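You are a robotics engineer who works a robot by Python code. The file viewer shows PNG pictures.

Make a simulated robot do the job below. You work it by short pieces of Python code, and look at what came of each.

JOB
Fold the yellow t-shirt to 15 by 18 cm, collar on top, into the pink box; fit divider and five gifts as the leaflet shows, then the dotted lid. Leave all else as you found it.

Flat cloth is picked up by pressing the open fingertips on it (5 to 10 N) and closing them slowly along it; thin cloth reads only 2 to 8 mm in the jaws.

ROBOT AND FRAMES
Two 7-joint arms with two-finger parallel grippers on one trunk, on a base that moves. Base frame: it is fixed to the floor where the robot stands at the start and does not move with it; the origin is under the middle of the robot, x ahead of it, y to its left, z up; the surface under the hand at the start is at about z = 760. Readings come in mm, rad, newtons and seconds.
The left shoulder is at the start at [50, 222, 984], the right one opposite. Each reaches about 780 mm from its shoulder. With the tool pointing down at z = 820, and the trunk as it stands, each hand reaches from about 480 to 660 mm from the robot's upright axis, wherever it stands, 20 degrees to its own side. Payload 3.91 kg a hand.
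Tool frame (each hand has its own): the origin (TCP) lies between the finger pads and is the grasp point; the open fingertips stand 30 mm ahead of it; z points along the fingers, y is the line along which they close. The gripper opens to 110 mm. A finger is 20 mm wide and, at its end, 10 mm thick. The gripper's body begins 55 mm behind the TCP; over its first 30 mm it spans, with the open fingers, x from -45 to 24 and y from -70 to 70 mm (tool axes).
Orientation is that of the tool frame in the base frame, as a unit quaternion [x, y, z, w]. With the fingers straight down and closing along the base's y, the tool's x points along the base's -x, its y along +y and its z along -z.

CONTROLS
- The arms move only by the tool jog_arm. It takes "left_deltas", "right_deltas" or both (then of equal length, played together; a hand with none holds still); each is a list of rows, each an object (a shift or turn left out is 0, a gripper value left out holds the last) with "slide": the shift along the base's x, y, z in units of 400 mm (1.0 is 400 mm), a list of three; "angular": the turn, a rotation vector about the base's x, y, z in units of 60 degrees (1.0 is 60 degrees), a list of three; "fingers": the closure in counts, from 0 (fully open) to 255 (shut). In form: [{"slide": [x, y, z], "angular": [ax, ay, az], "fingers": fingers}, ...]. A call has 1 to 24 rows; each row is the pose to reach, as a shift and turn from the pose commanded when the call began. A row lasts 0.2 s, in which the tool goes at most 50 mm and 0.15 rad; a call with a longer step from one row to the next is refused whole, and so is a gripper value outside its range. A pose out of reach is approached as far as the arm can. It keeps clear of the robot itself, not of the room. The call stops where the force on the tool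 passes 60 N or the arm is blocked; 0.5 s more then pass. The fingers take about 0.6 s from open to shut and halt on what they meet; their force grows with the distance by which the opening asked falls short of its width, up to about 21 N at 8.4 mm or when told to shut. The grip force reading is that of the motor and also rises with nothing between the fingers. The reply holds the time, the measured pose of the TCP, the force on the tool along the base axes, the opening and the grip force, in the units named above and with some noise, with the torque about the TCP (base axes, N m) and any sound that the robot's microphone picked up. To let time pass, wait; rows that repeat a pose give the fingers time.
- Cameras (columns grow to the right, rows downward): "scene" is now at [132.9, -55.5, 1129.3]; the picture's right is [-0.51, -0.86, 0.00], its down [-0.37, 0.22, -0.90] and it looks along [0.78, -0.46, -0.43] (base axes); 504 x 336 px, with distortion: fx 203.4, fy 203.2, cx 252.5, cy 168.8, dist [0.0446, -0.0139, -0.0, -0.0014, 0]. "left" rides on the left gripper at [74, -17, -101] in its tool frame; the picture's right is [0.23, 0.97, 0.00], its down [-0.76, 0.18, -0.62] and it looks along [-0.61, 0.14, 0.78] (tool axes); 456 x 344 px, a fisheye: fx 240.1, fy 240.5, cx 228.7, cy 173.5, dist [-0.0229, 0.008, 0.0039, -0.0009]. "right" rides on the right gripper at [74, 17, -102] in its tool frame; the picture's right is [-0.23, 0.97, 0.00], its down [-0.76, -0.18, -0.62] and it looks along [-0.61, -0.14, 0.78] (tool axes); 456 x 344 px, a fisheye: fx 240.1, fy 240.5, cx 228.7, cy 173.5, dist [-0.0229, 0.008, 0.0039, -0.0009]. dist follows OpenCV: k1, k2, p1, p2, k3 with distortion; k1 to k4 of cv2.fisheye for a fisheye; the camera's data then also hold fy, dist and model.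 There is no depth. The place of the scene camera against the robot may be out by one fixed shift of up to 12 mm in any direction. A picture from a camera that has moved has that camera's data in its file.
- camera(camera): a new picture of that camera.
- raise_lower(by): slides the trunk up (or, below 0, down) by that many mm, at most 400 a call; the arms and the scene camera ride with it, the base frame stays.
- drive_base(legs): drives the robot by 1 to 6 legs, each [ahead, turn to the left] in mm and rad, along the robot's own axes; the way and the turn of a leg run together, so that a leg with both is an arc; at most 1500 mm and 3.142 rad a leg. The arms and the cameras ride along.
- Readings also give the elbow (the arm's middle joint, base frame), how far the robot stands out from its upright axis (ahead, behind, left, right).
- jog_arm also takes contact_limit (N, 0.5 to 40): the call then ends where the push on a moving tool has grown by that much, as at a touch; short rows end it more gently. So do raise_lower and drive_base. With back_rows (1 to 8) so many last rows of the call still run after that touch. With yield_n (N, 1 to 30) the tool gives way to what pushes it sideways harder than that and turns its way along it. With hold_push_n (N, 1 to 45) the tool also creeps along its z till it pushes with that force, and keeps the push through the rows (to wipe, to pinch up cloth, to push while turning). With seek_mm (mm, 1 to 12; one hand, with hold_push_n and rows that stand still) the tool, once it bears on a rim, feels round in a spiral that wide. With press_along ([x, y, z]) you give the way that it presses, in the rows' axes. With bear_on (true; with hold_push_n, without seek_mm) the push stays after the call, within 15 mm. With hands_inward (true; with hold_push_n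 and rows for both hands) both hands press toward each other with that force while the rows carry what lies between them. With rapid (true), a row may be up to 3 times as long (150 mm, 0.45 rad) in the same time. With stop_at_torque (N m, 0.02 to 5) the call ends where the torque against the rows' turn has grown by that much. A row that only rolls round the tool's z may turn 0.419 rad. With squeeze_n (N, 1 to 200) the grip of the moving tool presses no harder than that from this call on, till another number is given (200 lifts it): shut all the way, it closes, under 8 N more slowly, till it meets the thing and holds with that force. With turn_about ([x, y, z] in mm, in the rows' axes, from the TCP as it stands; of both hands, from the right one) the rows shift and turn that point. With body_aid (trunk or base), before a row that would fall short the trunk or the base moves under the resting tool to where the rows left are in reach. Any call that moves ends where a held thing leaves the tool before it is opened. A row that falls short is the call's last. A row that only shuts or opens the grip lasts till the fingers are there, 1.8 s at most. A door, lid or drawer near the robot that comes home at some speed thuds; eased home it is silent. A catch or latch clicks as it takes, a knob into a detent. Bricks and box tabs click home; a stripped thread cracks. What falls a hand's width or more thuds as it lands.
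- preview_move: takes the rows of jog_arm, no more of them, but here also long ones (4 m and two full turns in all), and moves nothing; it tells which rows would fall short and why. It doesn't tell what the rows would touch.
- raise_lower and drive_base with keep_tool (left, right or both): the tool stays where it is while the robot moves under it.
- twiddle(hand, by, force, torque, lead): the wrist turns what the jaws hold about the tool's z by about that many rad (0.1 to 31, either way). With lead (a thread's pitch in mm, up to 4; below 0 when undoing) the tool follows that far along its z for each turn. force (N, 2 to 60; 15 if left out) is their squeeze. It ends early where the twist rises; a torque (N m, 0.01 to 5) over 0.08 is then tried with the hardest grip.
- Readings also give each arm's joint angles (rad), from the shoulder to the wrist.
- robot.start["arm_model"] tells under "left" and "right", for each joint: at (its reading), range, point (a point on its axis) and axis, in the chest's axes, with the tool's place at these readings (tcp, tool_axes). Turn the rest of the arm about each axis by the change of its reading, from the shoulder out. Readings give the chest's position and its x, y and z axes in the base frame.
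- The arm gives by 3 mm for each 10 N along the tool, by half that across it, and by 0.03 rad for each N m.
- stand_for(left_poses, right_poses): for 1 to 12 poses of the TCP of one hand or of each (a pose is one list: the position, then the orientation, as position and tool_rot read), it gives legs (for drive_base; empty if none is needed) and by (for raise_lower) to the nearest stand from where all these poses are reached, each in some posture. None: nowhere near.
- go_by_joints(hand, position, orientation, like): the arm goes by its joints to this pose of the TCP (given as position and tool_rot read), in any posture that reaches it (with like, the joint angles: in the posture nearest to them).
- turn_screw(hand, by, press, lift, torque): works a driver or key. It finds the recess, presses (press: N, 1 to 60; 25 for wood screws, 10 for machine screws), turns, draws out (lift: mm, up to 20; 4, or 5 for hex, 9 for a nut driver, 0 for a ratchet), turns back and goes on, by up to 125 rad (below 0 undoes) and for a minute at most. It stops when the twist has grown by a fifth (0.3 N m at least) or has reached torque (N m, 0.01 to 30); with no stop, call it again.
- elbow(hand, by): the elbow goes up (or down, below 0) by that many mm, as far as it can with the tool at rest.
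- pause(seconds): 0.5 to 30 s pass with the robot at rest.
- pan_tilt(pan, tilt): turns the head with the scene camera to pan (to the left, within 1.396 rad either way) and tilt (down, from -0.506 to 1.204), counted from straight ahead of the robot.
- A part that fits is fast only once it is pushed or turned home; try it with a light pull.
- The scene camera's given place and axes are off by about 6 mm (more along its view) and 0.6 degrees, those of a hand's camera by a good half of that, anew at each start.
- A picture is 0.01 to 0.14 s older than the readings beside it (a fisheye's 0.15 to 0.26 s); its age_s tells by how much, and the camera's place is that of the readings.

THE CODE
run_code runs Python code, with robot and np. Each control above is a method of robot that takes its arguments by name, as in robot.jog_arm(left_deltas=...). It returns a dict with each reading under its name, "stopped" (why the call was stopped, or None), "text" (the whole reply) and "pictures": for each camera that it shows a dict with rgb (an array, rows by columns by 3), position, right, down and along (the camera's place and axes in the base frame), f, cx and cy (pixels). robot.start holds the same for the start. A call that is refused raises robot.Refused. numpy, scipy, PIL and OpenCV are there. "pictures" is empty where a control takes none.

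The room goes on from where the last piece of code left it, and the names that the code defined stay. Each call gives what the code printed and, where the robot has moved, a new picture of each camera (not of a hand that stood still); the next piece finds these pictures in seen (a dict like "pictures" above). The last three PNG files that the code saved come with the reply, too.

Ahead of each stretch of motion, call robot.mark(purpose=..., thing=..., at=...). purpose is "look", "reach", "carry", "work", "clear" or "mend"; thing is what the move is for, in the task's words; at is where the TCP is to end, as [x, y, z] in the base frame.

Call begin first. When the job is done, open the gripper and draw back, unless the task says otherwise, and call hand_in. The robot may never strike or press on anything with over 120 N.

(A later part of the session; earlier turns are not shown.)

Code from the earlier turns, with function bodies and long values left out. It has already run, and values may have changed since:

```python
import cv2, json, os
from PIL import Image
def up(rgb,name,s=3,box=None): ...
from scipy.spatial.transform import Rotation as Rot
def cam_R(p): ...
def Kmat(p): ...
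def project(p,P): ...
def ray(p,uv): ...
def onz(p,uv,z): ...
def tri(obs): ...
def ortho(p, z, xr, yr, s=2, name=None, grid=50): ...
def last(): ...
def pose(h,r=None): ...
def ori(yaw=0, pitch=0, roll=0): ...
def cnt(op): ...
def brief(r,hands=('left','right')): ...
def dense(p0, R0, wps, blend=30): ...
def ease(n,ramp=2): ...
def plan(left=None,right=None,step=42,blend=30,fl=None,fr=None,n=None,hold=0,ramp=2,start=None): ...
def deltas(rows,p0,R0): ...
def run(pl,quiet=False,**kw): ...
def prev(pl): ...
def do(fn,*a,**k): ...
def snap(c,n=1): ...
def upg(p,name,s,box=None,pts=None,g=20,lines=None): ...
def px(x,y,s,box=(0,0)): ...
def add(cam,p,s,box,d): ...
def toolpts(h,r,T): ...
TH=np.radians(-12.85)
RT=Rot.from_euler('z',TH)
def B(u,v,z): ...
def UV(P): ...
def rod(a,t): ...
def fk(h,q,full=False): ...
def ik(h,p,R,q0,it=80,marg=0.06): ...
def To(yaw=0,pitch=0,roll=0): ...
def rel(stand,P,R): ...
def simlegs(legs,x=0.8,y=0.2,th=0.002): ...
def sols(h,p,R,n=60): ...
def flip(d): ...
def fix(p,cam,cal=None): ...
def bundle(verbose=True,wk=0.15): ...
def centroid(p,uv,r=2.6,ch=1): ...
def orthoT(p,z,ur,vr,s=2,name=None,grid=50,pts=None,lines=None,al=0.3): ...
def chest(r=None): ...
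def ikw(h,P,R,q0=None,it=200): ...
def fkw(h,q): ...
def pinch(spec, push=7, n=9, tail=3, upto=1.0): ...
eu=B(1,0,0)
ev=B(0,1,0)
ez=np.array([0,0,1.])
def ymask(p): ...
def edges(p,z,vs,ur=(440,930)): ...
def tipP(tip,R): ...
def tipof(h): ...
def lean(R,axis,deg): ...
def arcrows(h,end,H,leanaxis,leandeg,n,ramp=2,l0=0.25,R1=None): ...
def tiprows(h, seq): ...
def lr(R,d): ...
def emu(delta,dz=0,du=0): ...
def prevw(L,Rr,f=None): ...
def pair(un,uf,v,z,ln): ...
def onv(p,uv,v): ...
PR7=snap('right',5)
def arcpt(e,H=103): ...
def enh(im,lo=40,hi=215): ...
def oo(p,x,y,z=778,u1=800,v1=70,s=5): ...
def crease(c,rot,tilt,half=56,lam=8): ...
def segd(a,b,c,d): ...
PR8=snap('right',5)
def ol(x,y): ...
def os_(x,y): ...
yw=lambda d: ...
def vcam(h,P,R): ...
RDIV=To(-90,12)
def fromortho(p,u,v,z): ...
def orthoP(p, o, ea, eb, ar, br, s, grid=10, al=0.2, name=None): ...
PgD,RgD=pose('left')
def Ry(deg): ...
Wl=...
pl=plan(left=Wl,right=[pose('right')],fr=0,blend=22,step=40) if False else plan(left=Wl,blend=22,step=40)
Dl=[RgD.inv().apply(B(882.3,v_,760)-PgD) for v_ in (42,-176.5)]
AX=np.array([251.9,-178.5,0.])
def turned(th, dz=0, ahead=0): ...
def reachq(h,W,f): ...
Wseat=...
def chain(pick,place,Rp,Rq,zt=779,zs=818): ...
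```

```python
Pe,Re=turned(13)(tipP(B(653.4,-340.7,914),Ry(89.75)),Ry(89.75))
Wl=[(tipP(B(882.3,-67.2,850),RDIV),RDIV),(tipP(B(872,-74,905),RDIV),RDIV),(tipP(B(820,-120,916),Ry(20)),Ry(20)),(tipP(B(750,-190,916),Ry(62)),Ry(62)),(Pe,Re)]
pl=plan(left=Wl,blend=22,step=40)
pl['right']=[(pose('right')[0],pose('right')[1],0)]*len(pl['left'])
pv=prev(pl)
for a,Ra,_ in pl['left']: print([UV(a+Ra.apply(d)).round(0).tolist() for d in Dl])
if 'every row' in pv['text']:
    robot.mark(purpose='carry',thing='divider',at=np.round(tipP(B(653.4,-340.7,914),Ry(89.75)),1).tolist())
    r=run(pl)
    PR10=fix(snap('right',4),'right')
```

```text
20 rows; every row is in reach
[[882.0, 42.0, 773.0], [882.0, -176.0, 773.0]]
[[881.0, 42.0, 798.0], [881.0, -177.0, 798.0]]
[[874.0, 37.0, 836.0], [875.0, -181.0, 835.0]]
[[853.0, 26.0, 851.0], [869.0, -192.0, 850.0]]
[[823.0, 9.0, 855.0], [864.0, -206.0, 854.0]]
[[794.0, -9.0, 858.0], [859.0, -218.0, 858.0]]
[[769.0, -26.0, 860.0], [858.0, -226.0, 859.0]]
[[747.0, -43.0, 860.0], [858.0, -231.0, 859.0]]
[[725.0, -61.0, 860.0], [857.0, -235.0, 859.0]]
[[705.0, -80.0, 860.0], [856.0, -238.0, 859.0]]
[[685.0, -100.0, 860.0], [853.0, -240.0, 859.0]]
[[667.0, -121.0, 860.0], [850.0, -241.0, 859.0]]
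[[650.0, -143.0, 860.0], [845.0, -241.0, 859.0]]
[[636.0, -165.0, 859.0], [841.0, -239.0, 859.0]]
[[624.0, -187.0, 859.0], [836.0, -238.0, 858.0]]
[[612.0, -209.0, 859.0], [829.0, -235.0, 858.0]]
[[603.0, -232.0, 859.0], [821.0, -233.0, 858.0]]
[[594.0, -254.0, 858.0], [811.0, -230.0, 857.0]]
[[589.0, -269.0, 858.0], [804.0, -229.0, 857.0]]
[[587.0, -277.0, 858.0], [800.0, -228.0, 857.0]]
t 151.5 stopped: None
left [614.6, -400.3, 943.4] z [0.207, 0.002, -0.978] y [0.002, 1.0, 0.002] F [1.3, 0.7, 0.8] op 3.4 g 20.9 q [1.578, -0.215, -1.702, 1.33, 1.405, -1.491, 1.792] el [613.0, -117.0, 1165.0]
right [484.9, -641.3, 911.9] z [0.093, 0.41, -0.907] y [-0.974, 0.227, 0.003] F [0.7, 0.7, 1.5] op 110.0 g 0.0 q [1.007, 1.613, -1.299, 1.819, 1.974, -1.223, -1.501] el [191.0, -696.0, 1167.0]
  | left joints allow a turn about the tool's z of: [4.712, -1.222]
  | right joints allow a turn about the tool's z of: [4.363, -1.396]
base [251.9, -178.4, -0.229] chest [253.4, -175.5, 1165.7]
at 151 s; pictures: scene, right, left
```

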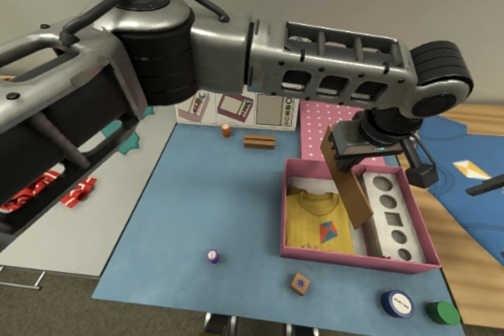

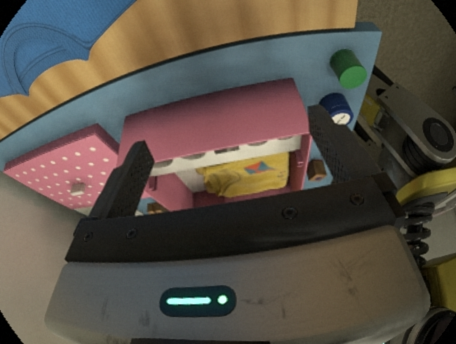

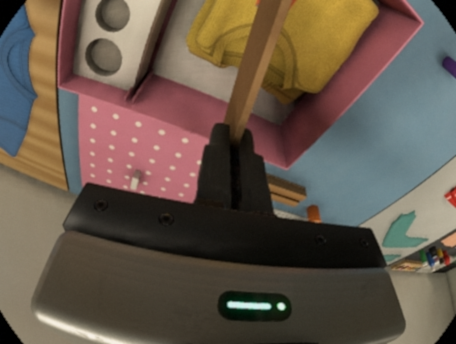

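```python
PL11=fix(snap('left',4),'left'); PS11=fix(snap('scene',4),'scene')
print(TH)
r=do(robot.drive_base,legs=[[0,-float(np.radians(13))]],keep_tool='right'); brief(r)
print(UV(tipof('left')),UV(tipof('right')), np.degrees((pose('left')[1]*Ry(89.75).inv()).as_rotvec()))
PR12=fix(snap('right',5),'right'); PL12=fix(snap('left',5),'left')
a=orthoT(PR10,836,(440,800),(-480,-300),3,grid=20,al=0.2); b=orthoT(PR12,836,(440,800),(-480,-300),3,grid=20,al=0.2)
Image.fromarray(np.hstack([a,b])).save('a.png')
upg(PL12,'b.png',2.4); upg(PR12,'c.png',2.4)
```

```text
-0.22427480888127135
t 154.2 stopped: None
left [553.7, -476.5, 943.5] z [0.203, -0.046, -0.978] y [0.231, 0.973, 0.002] F [0.6, -1.0, -1.0] op 3.4 g 20.8 q [1.574, -0.211, -1.695, 1.333, 1.398, -1.496, 1.791] el [617.0, -200.0, 1163.0]
right [483.2, -642.1, 911.9] z [0.092, 0.412, -0.907] y [-0.973, 0.229, 0.005] F [0.1, 0.3, -0.1] op 110.0 g 0.1 q [1.171, 1.215, -1.328, 1.649, 1.861, -1.381, -1.438] el [181.0, -691.0, 1122.0]
base [255.7, -176.3, -0.462] chest [253.4, -175.5, 1164.7]
[ 652.04 -341.41  914.16] [ 613.86 -505.9   884.7 ] [ 0.13 -0.03 -0.28]
at 154 s; pictures: scene, left, a.png, b.png, c.png
```

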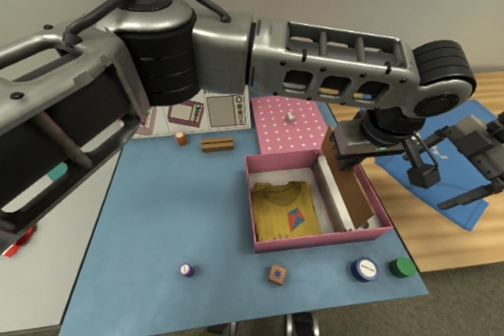

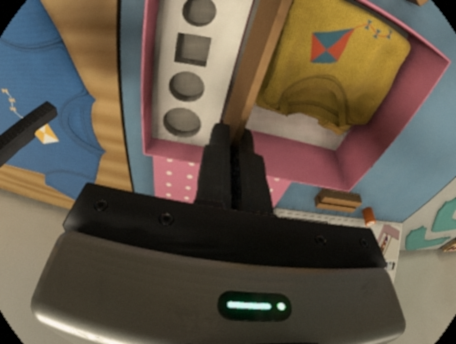

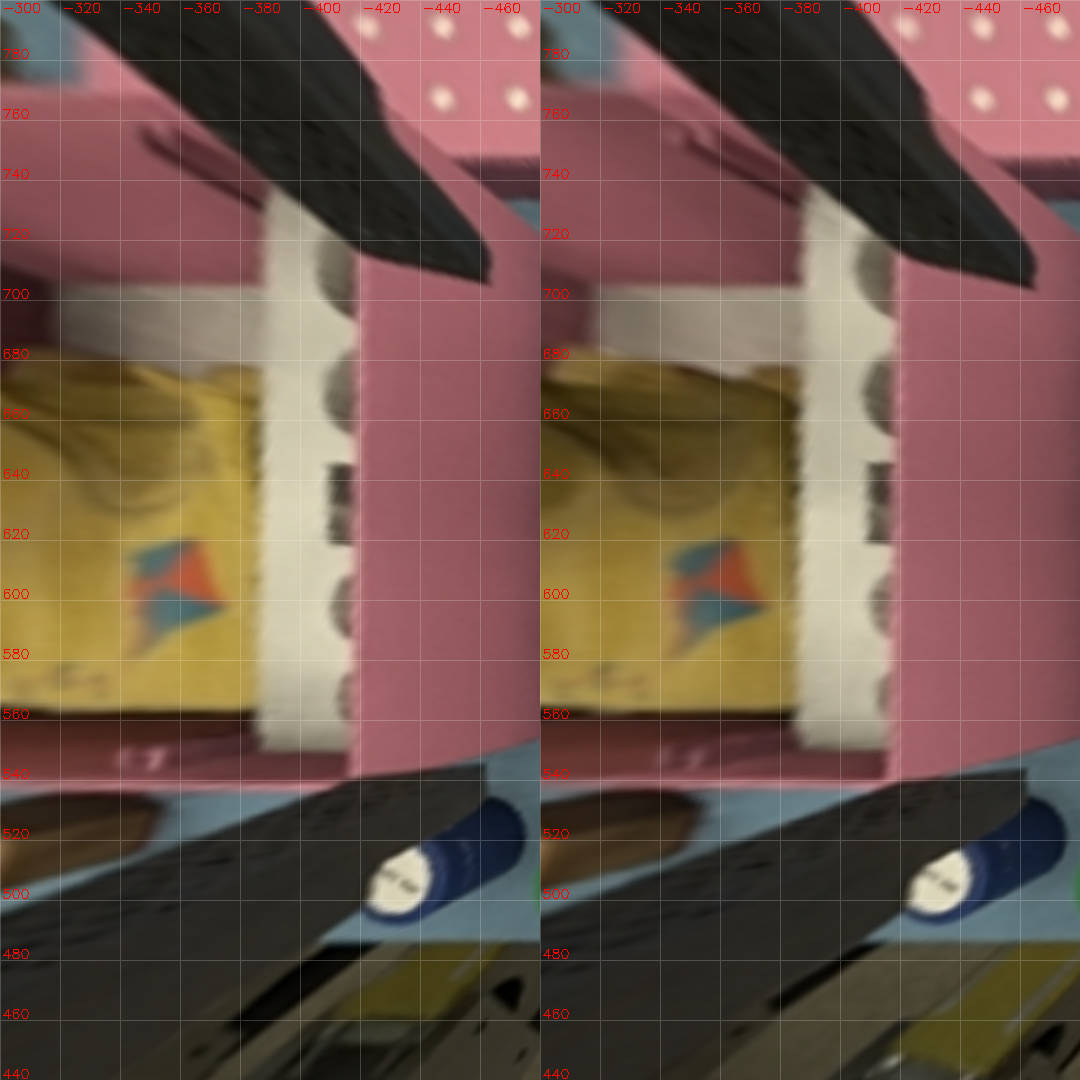

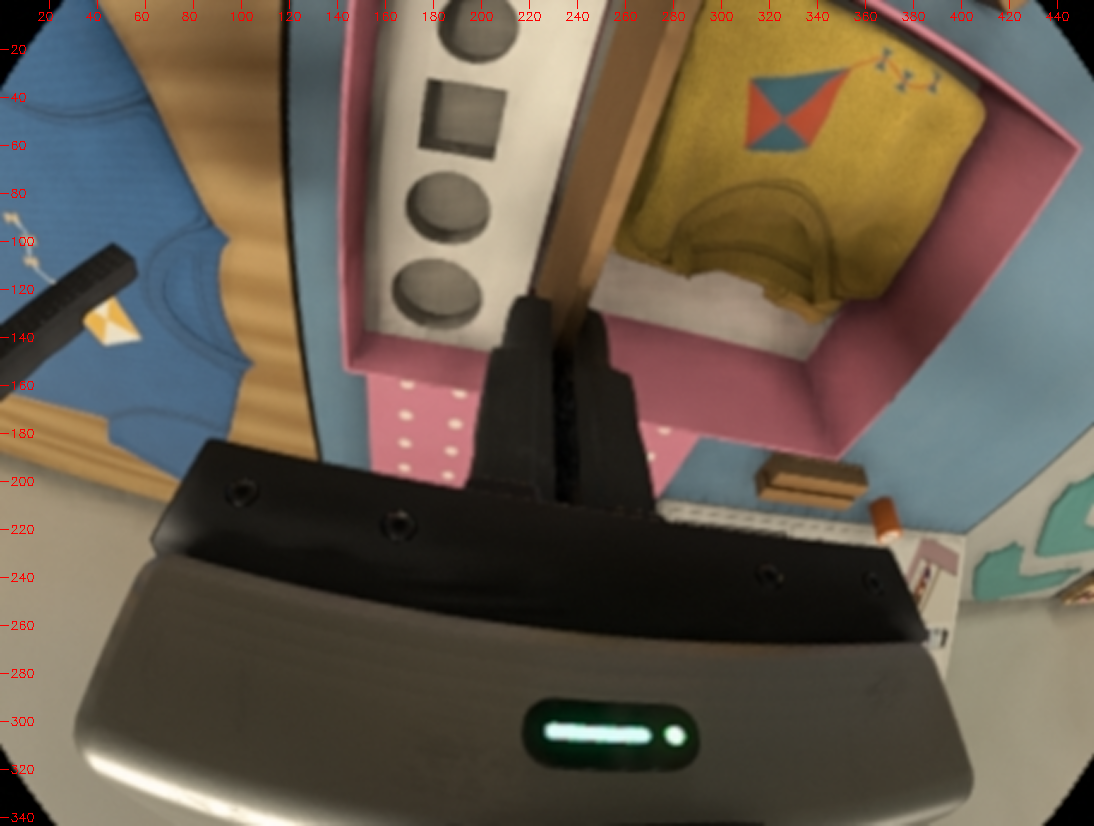

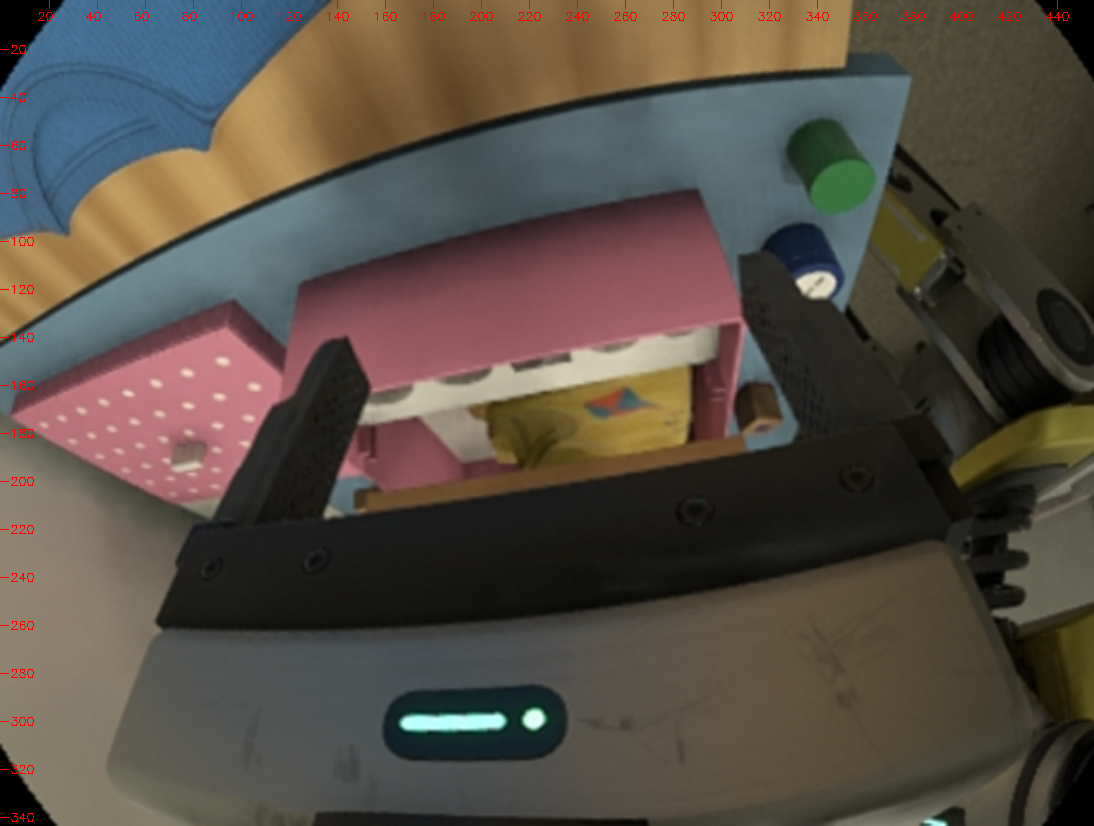

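```python
def snapS(n=5):
    p=snap('scene',n); p['hd']=last()['robot x, y, heading'][2]; return fix(p,'scene')
PS12=snapS()
a=orthoP(PR12,B(0,-343.4,0),-eu,ez,(-790,-520),(810,880),5.5)
b=orthoP(PS12,B(0,-339.4,0),-eu,ez,(-790,-520),(810,940),5.5)
Image.fromarray(np.vstack([a,b])).save('a.png')
Image.fromarray(np.hstack([orthoT(p,811,(530,780),(-430,-320),4.5,grid=10,al=0.2) for p in (PL12,PL11,PR7)])).save('b.png')
Image.fromarray(np.hstack([orthoT(p,836,(530,780),(-440,-130),2.6,grid=10,al=0.15) for p in (PL12,PL11)])).save('c.png')
print(UV(PL12['position']),UV(PL11['position']))
```

```text
[ 549.01 -358.59 1030.98] [ 598.04 -292.97 1031.08]
at 154 s; pictures: a.png, b.png, c.png
```

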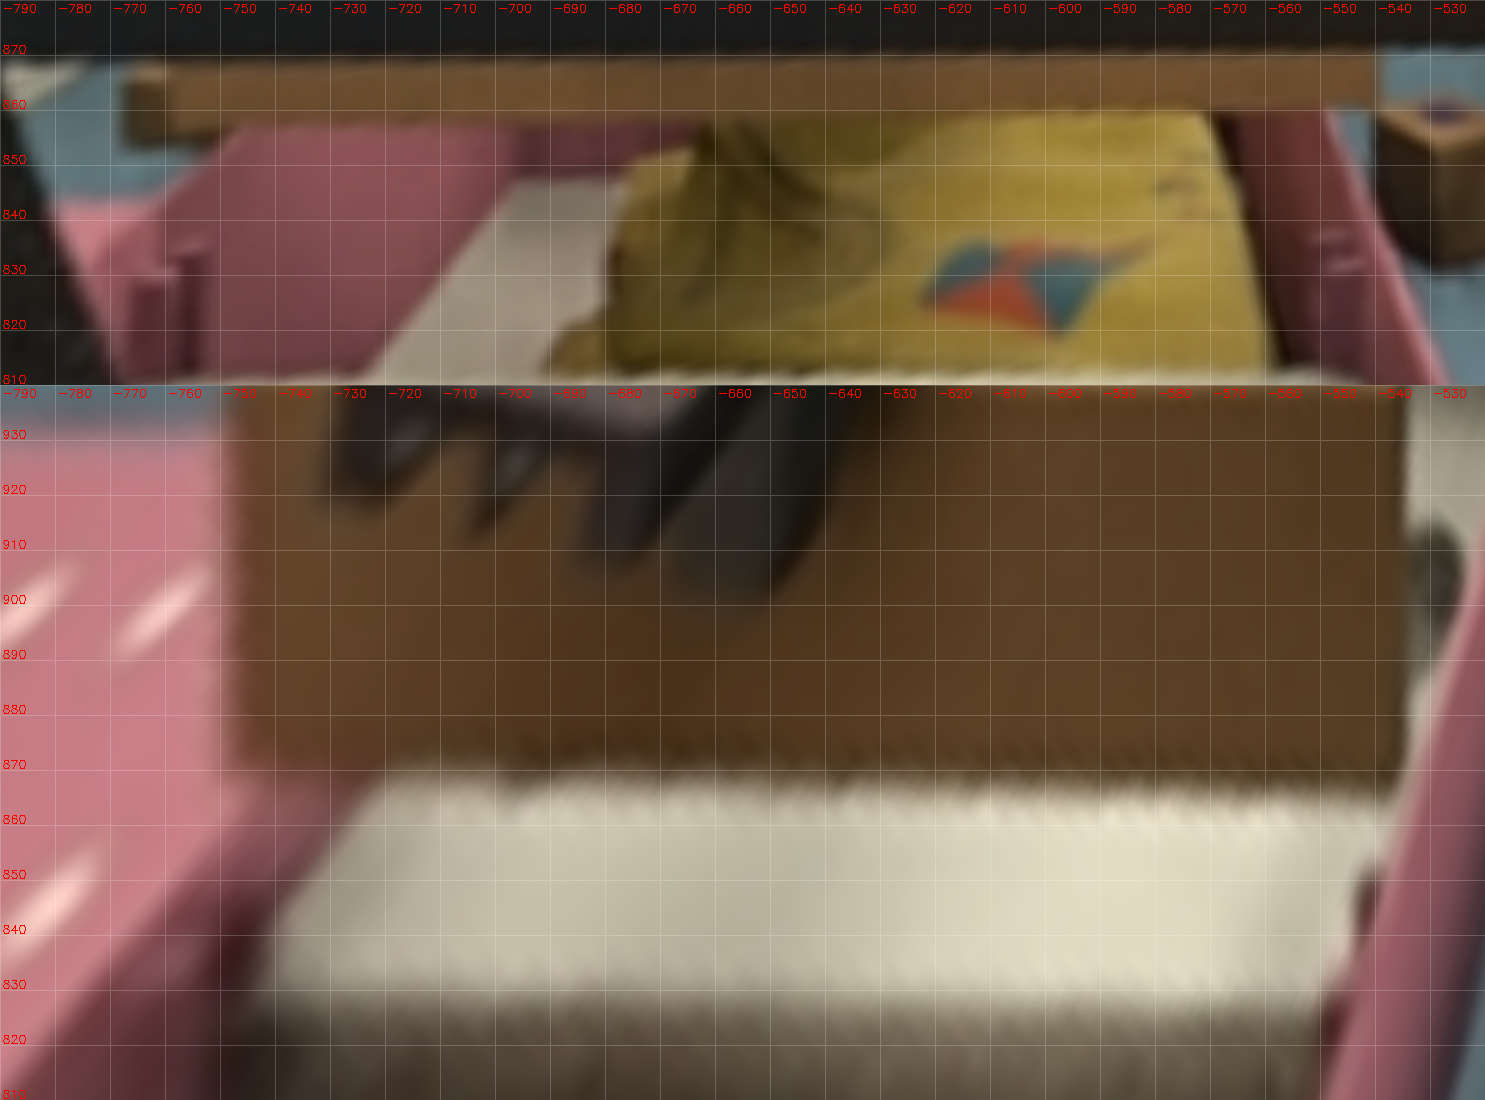

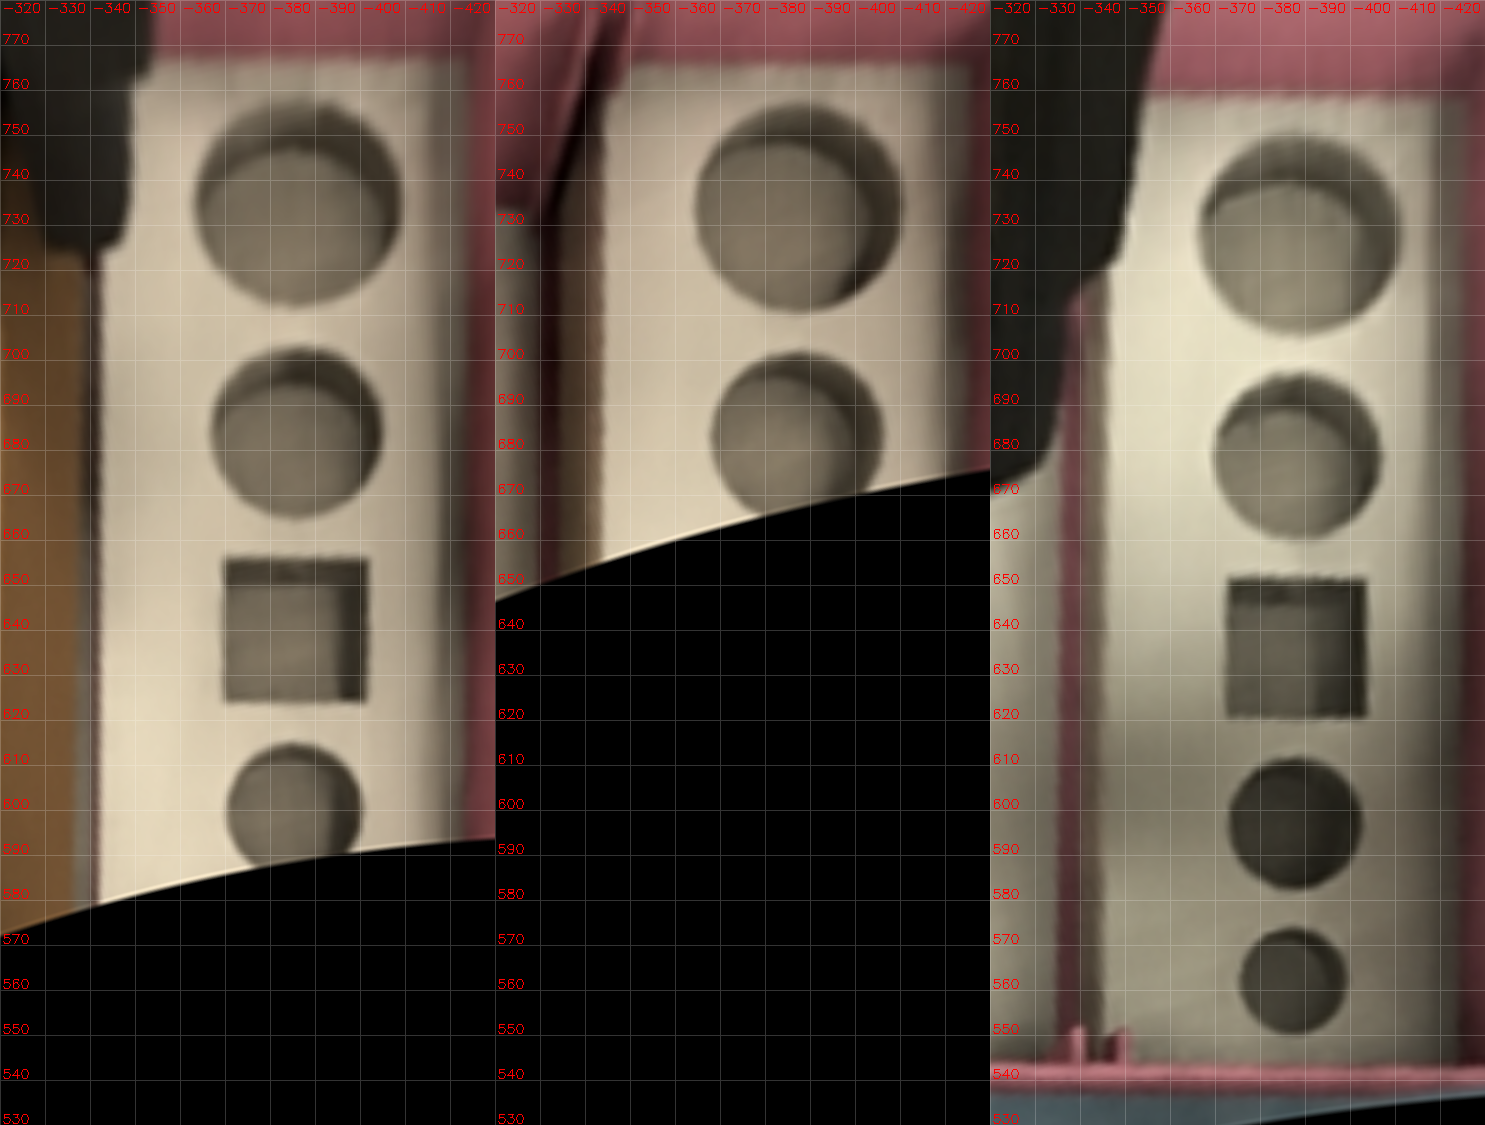

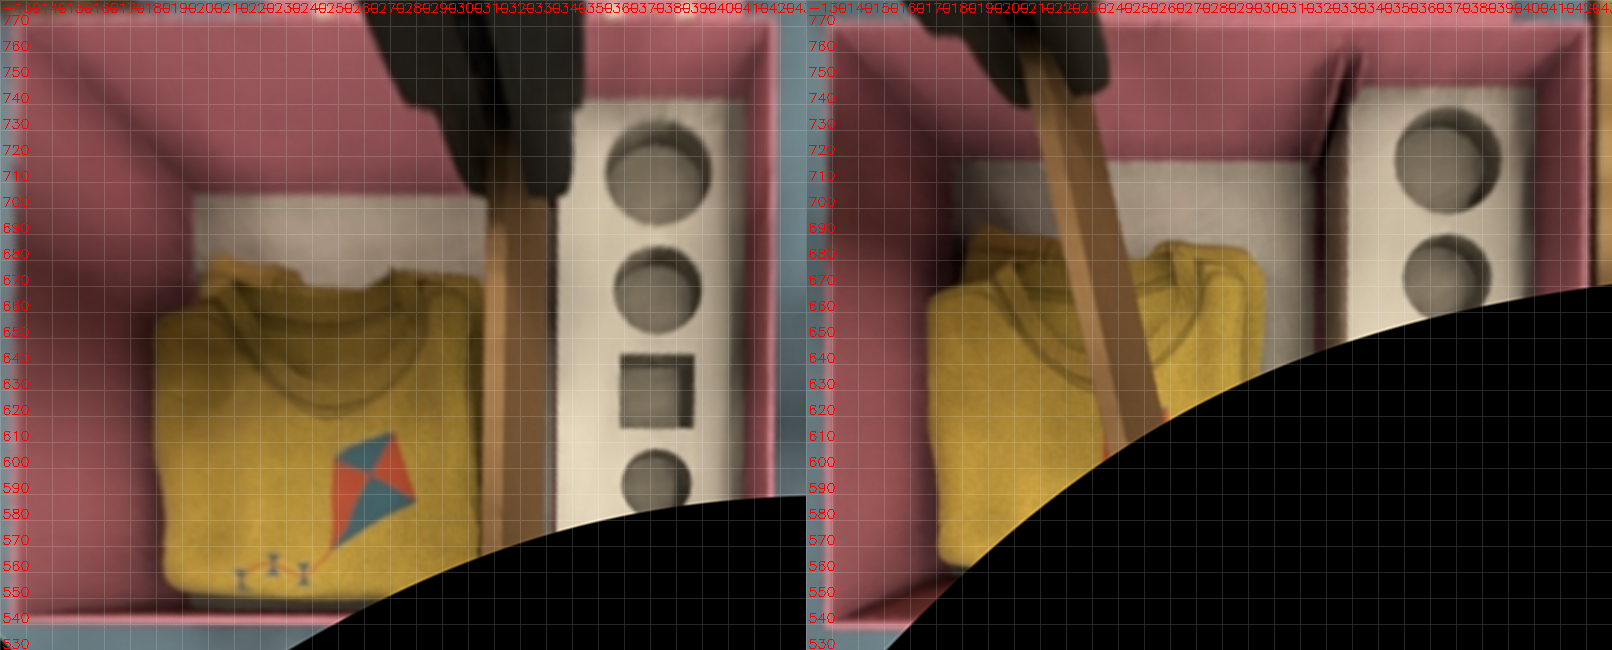

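```python
PL12=fix(snap('left',10),'left'); PR12=fix(snap('right',10),'right')
def prof(p,z,u,v0,v1,w=6,s=10):
    vs=np.arange(v0,v1,1/s); us=np.linspace(u-w,u+w,13)
    U_,V_=np.meshgrid(us,vs,indexing='ij')
    uv=project(p,RT.apply(np.c_[U_.ravel(),V_.ravel(),np.full(U_.size,z)])).reshape(U_.shape+(2,)).astype(np.float32)
    return vs,cv2.remap(np.asarray(p['rgb']).astype(np.float32),uv[...,0],uv[...,1],cv2.INTER_CUBIC).mean(0)
ims=[]
for z in (812.5,857.5,930):
    ims.append(orthoP(PL12,B(0,0,z),-ev,eu,(328,352),(560,740),1,grid=5,al=0.0))
def strip(p,z,ur,vr,su=4,sv=20):
    us=ur[1]-np.arange(int((ur[1]-ur[0])*su))/su; vs=vr[1]-np.arange(int((vr[1]-vr[0])*sv))/sv
    U_,V_=np.meshgrid(us,vs,indexing='ij')
    uv=project(p,RT.apply(np.c_[U_.ravel(),V_.ravel(),np.full(U_.size,z)])).reshape(U_.shape+(2,)).astype(np.float32)
    im=cv2.remap(np.asarray(p['rgb']),uv[...,0],uv[...,1],cv2.INTER_CUBIC); im=(255*(im/255.)**0.7).astype(np.uint8); ov=im.copy()
    for v in range(int(np.ceil(vr[0])),int(vr[1])+1):
        x_=int((vr[1]-v)*sv)
        if v%2==0: cv2.line(ov,(x_,0),(x_,im.shape[0]),(255,255,255),1)
    im=cv2.addWeighted(ov,0.25,im,0.75,0)
    for v in range(int(np.ceil(vr[0])),int(vr[1])+1):
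        if v%4==0: cv2.putText(im,str(v),(int((vr[1]-v)*sv),12),0,0.4,(255,0,0),1)
    for u in range(int(ur[0]),int(ur[1]),20): cv2.putText(im,str(u),(0,int((ur[1]-u)*su)),0,0.4,(255,0,0),1)
    return im
Image.fromarray(np.hstack([strip(PL12,z,(540,780),(-352,-330)) for z in (812.5,857.5,930)])).save('a.png')
Image.fromarray(np.hstack([strip(p,z,(540,780),(-352,-330)) for p,z in ((PR7,812.5),(PR7,830),(PR8,812.5),(PR8,830))])).save('b.png')
Image.fromarray(np.hstack([strip(p,z,(540,780),(-352,-330)) for p,z in ((PL11,812.5),(PL11,830))])).save('c.png')
```

```text
at 154 s; pictures: a.png, b.png, c.png
```

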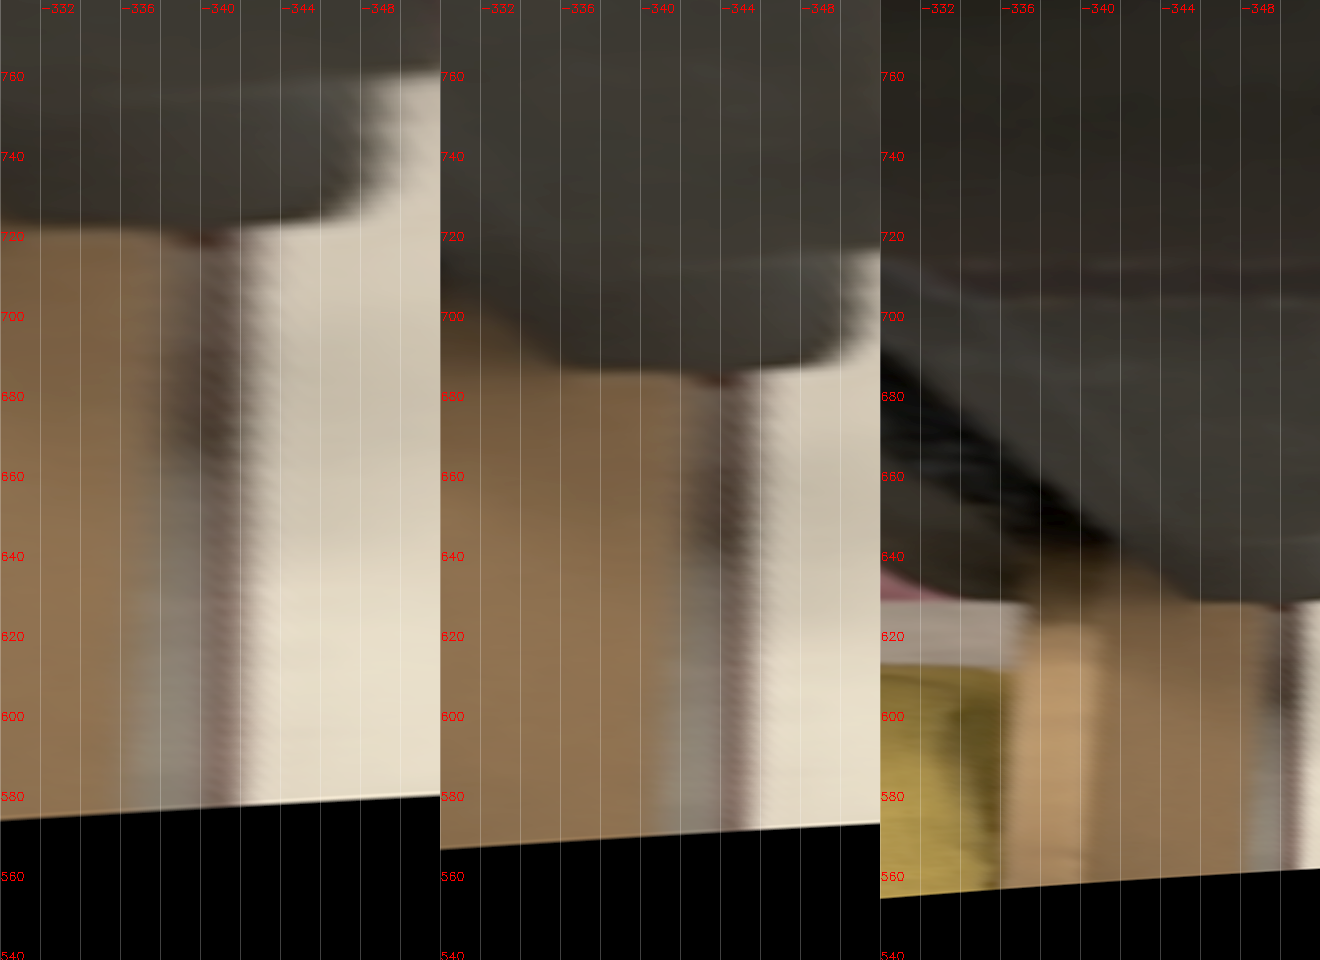

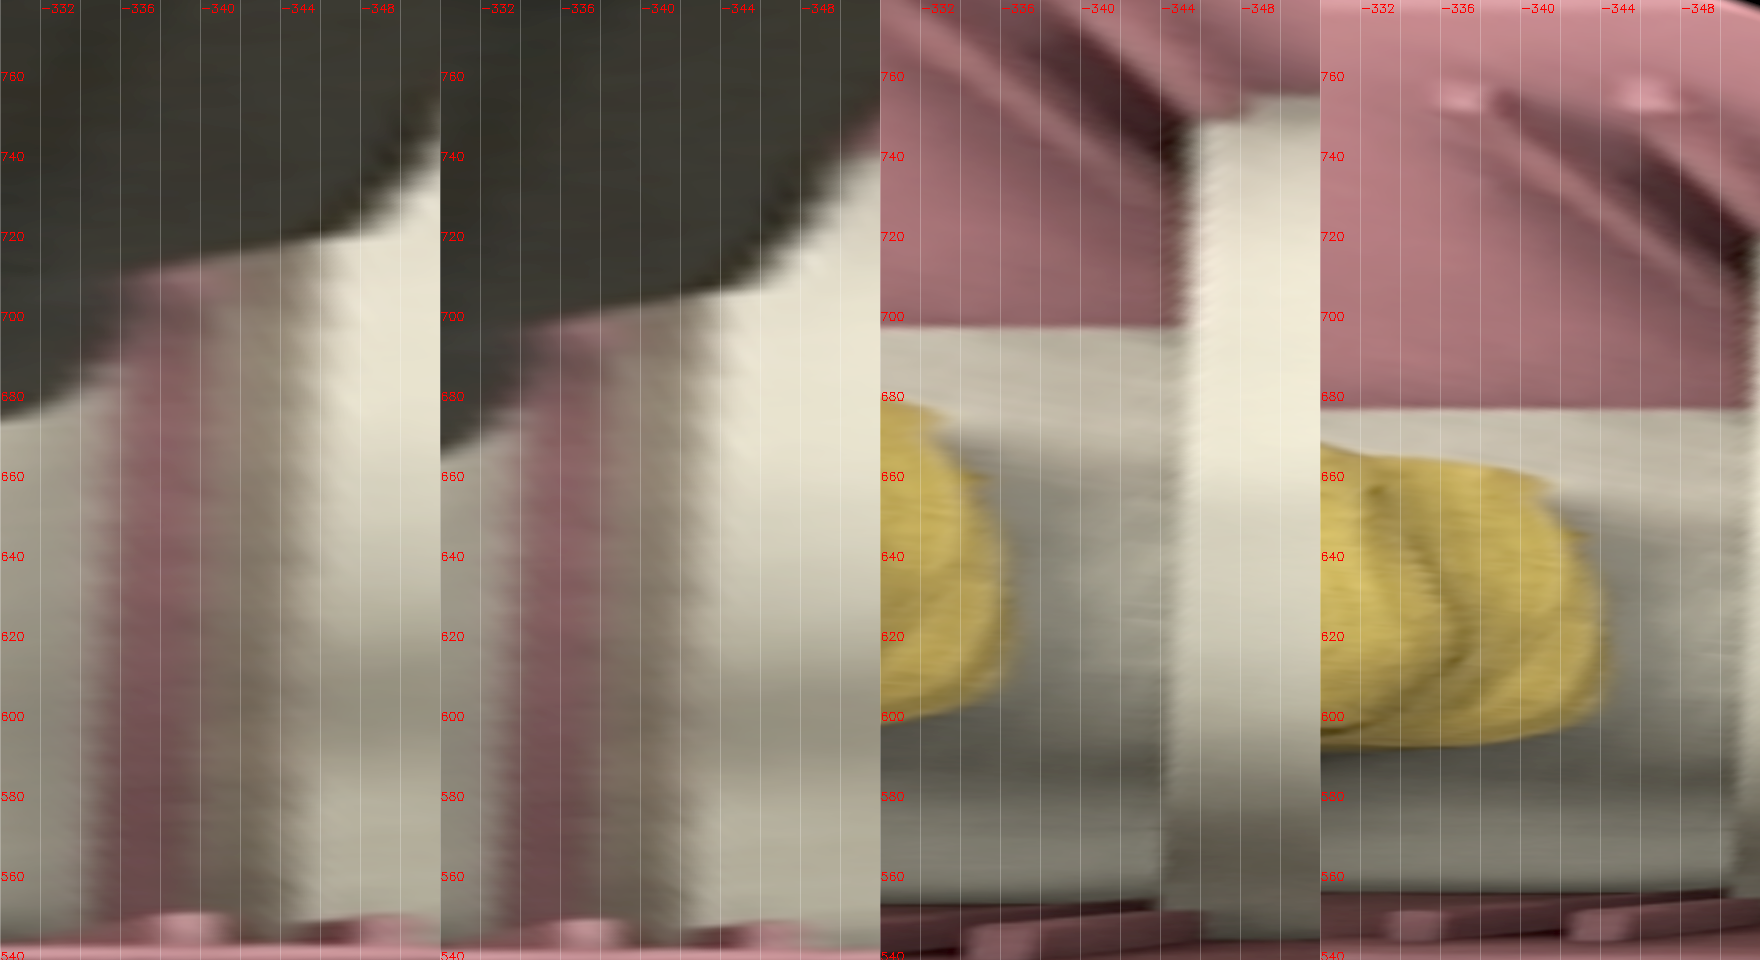

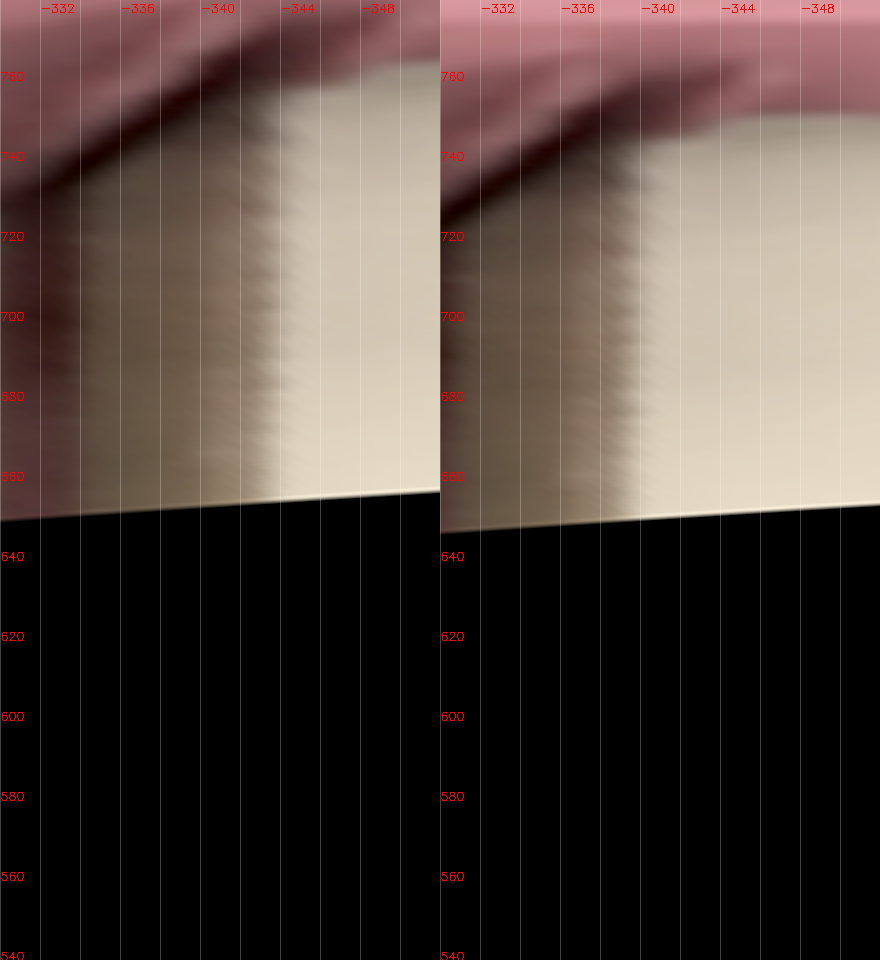

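```python
Pn,Rn=pose('left'); Rn2=Rot.from_euler('z',0.62,degrees=True)*Rn
rows=tiprows('left',[(3,0.7,-9,None,Rn2),(4.0,0.9,-18,None,Rn2),(4.0,0.9,-18,None,Rn2)])
r=run({'left':rows}); print(UV(tipof('left')),np.degrees((pose('left')[1]*Rn2.inv()).as_rotvec()))
PL13=fix(snap('left',8),'left'); PR13=fix(snap('right',8),'right')
a=orthoP(PR13,B(0,-343.4,0),-eu,ez,(-785,-735),(815,860),14,grid=5)
b=orthoP(PR13,B(0,-343.4,0),-eu,ez,(-570,-520),(815,860),14,grid=5)
Image.fromarray(np.hstack([a,b])).save('a.png')
Image.fromarray(np.hstack([strip(PL13,z,(540,780),(-352,-330)) for z in (812.5,839.5,912)])).save('b.png')
```

```text
t 155.0 stopped: None
left [557.9, -476.4, 925.3] z [0.201, -0.043, -0.979] y [0.224, 0.975, 0.003] F [-0.5, -1.7, 1.6] op 3.4 g 21.2 q [1.539, -0.213, -1.719, 1.314, 1.372, -1.471, 1.789] el [617.0, -200.0, 1153.0]
  | left joints allow a turn about the tool's z of: [4.712, -1.222]
base [255.7, -176.3, -0.462] chest [253.4, -175.5, 1164.8]
[ 656.06 -340.3   895.94] [ 0.08  0.11 -0.16]
at 155 s; pictures: scene, left, a.png, b.png
```

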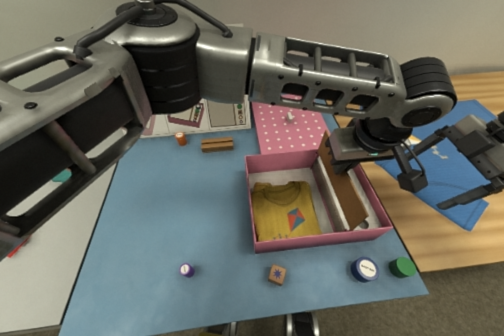

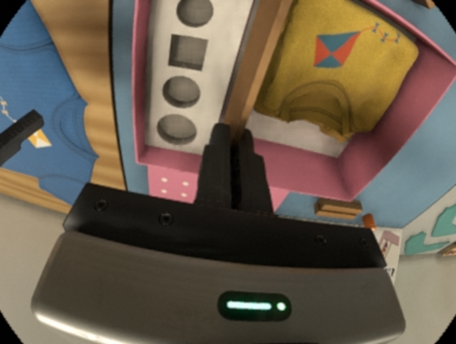

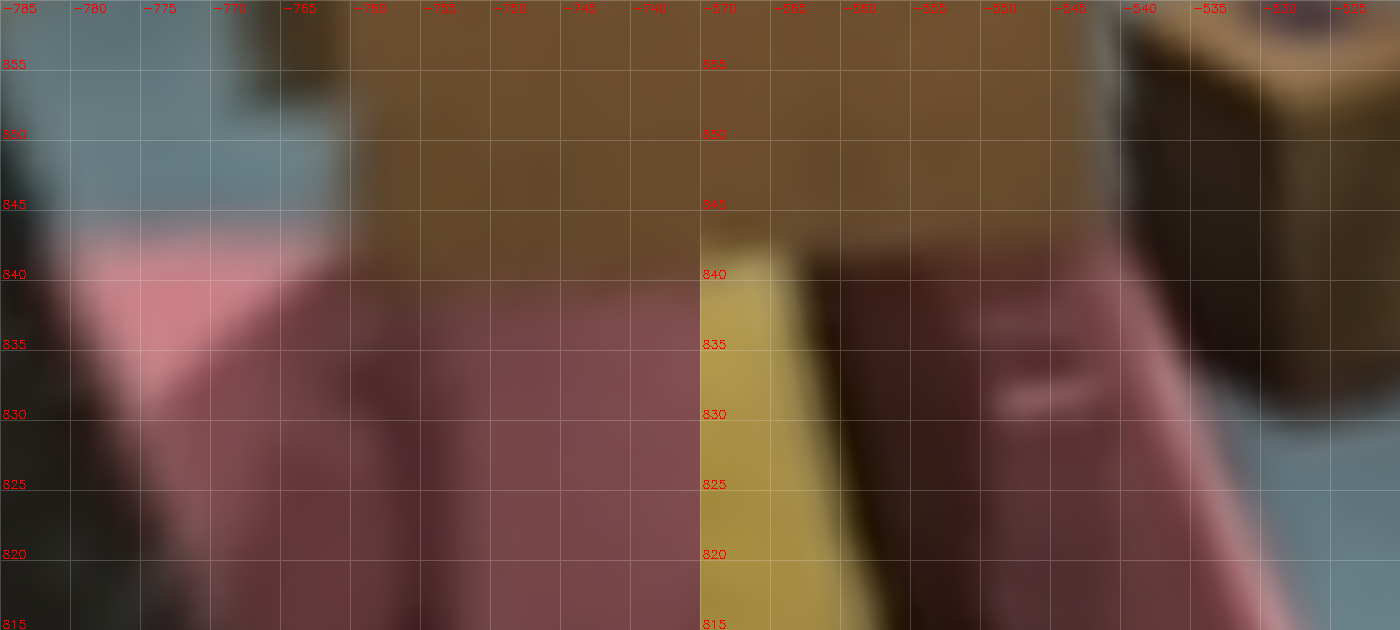

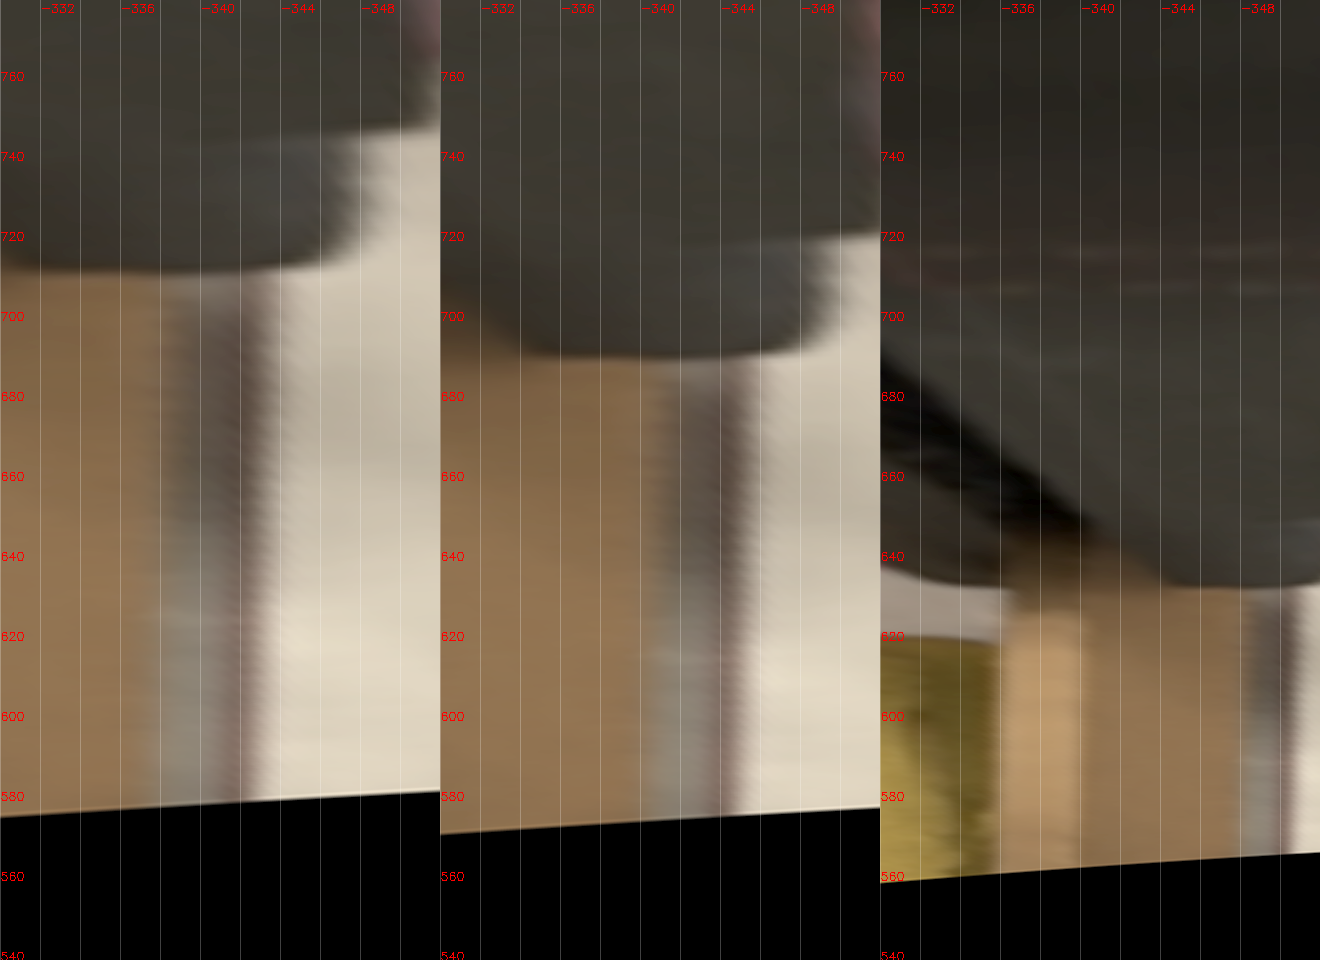

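```python
Rn3=Rot.from_euler('z',0.05,degrees=True)*pose('left')[1]
t13=UV(tipof('left'))
seq=[(1.8,-0.6,-1.5,None,Rn3)]+[(1.8,-0.6,-d,None,Rn3) for d in (6,11,16,26,38,50,62,70,75,78,81)]
rows=tiprows('left',seq)
robot.mark(purpose='carry',thing='divider',at=np.round(rows[-2][0],1).tolist())
r=run({'left':rows},contact_limit=6); print(UV(tipof('left')))
PL14=fix(snap('left',4),'left'); PR14=fix(snap('right',4),'right')
upg(PL14,'a.png',2.2); upg(PR14,'b.png',4,box=(110,110,350,230))
```

```text
t 157.1 stopped: stopped in row 6 (left hand): the force on the tool changed by as much as was asked; the commanded pose now lies on the row's line, as far along as the tool got
left [560.6, -477.2, 904.8] z [0.201, -0.045, -0.979] y [0.222, 0.975, 0.001] F [-0.8, -1.3, -1.1] op 3.4 g 20.9 q [1.497, -0.216, -1.744, 1.29, 1.339, -1.442, 1.782] el [616.0, -200.0, 1140.0]
  | left joints allow a turn about the tool's z of: [4.712, -1.222]
  | stopped in row 6 (left hand): the force on the tool changed by as much as was asked; the commanded pose now lies on the row's line, as far along as the tool got
base [255.7, -176.2, -0.462] chest [253.3, -175.6, 1164.7]
[ 658.87 -340.53  875.44]
at 157 s; pictures: scene, left, a.png, b.png
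```

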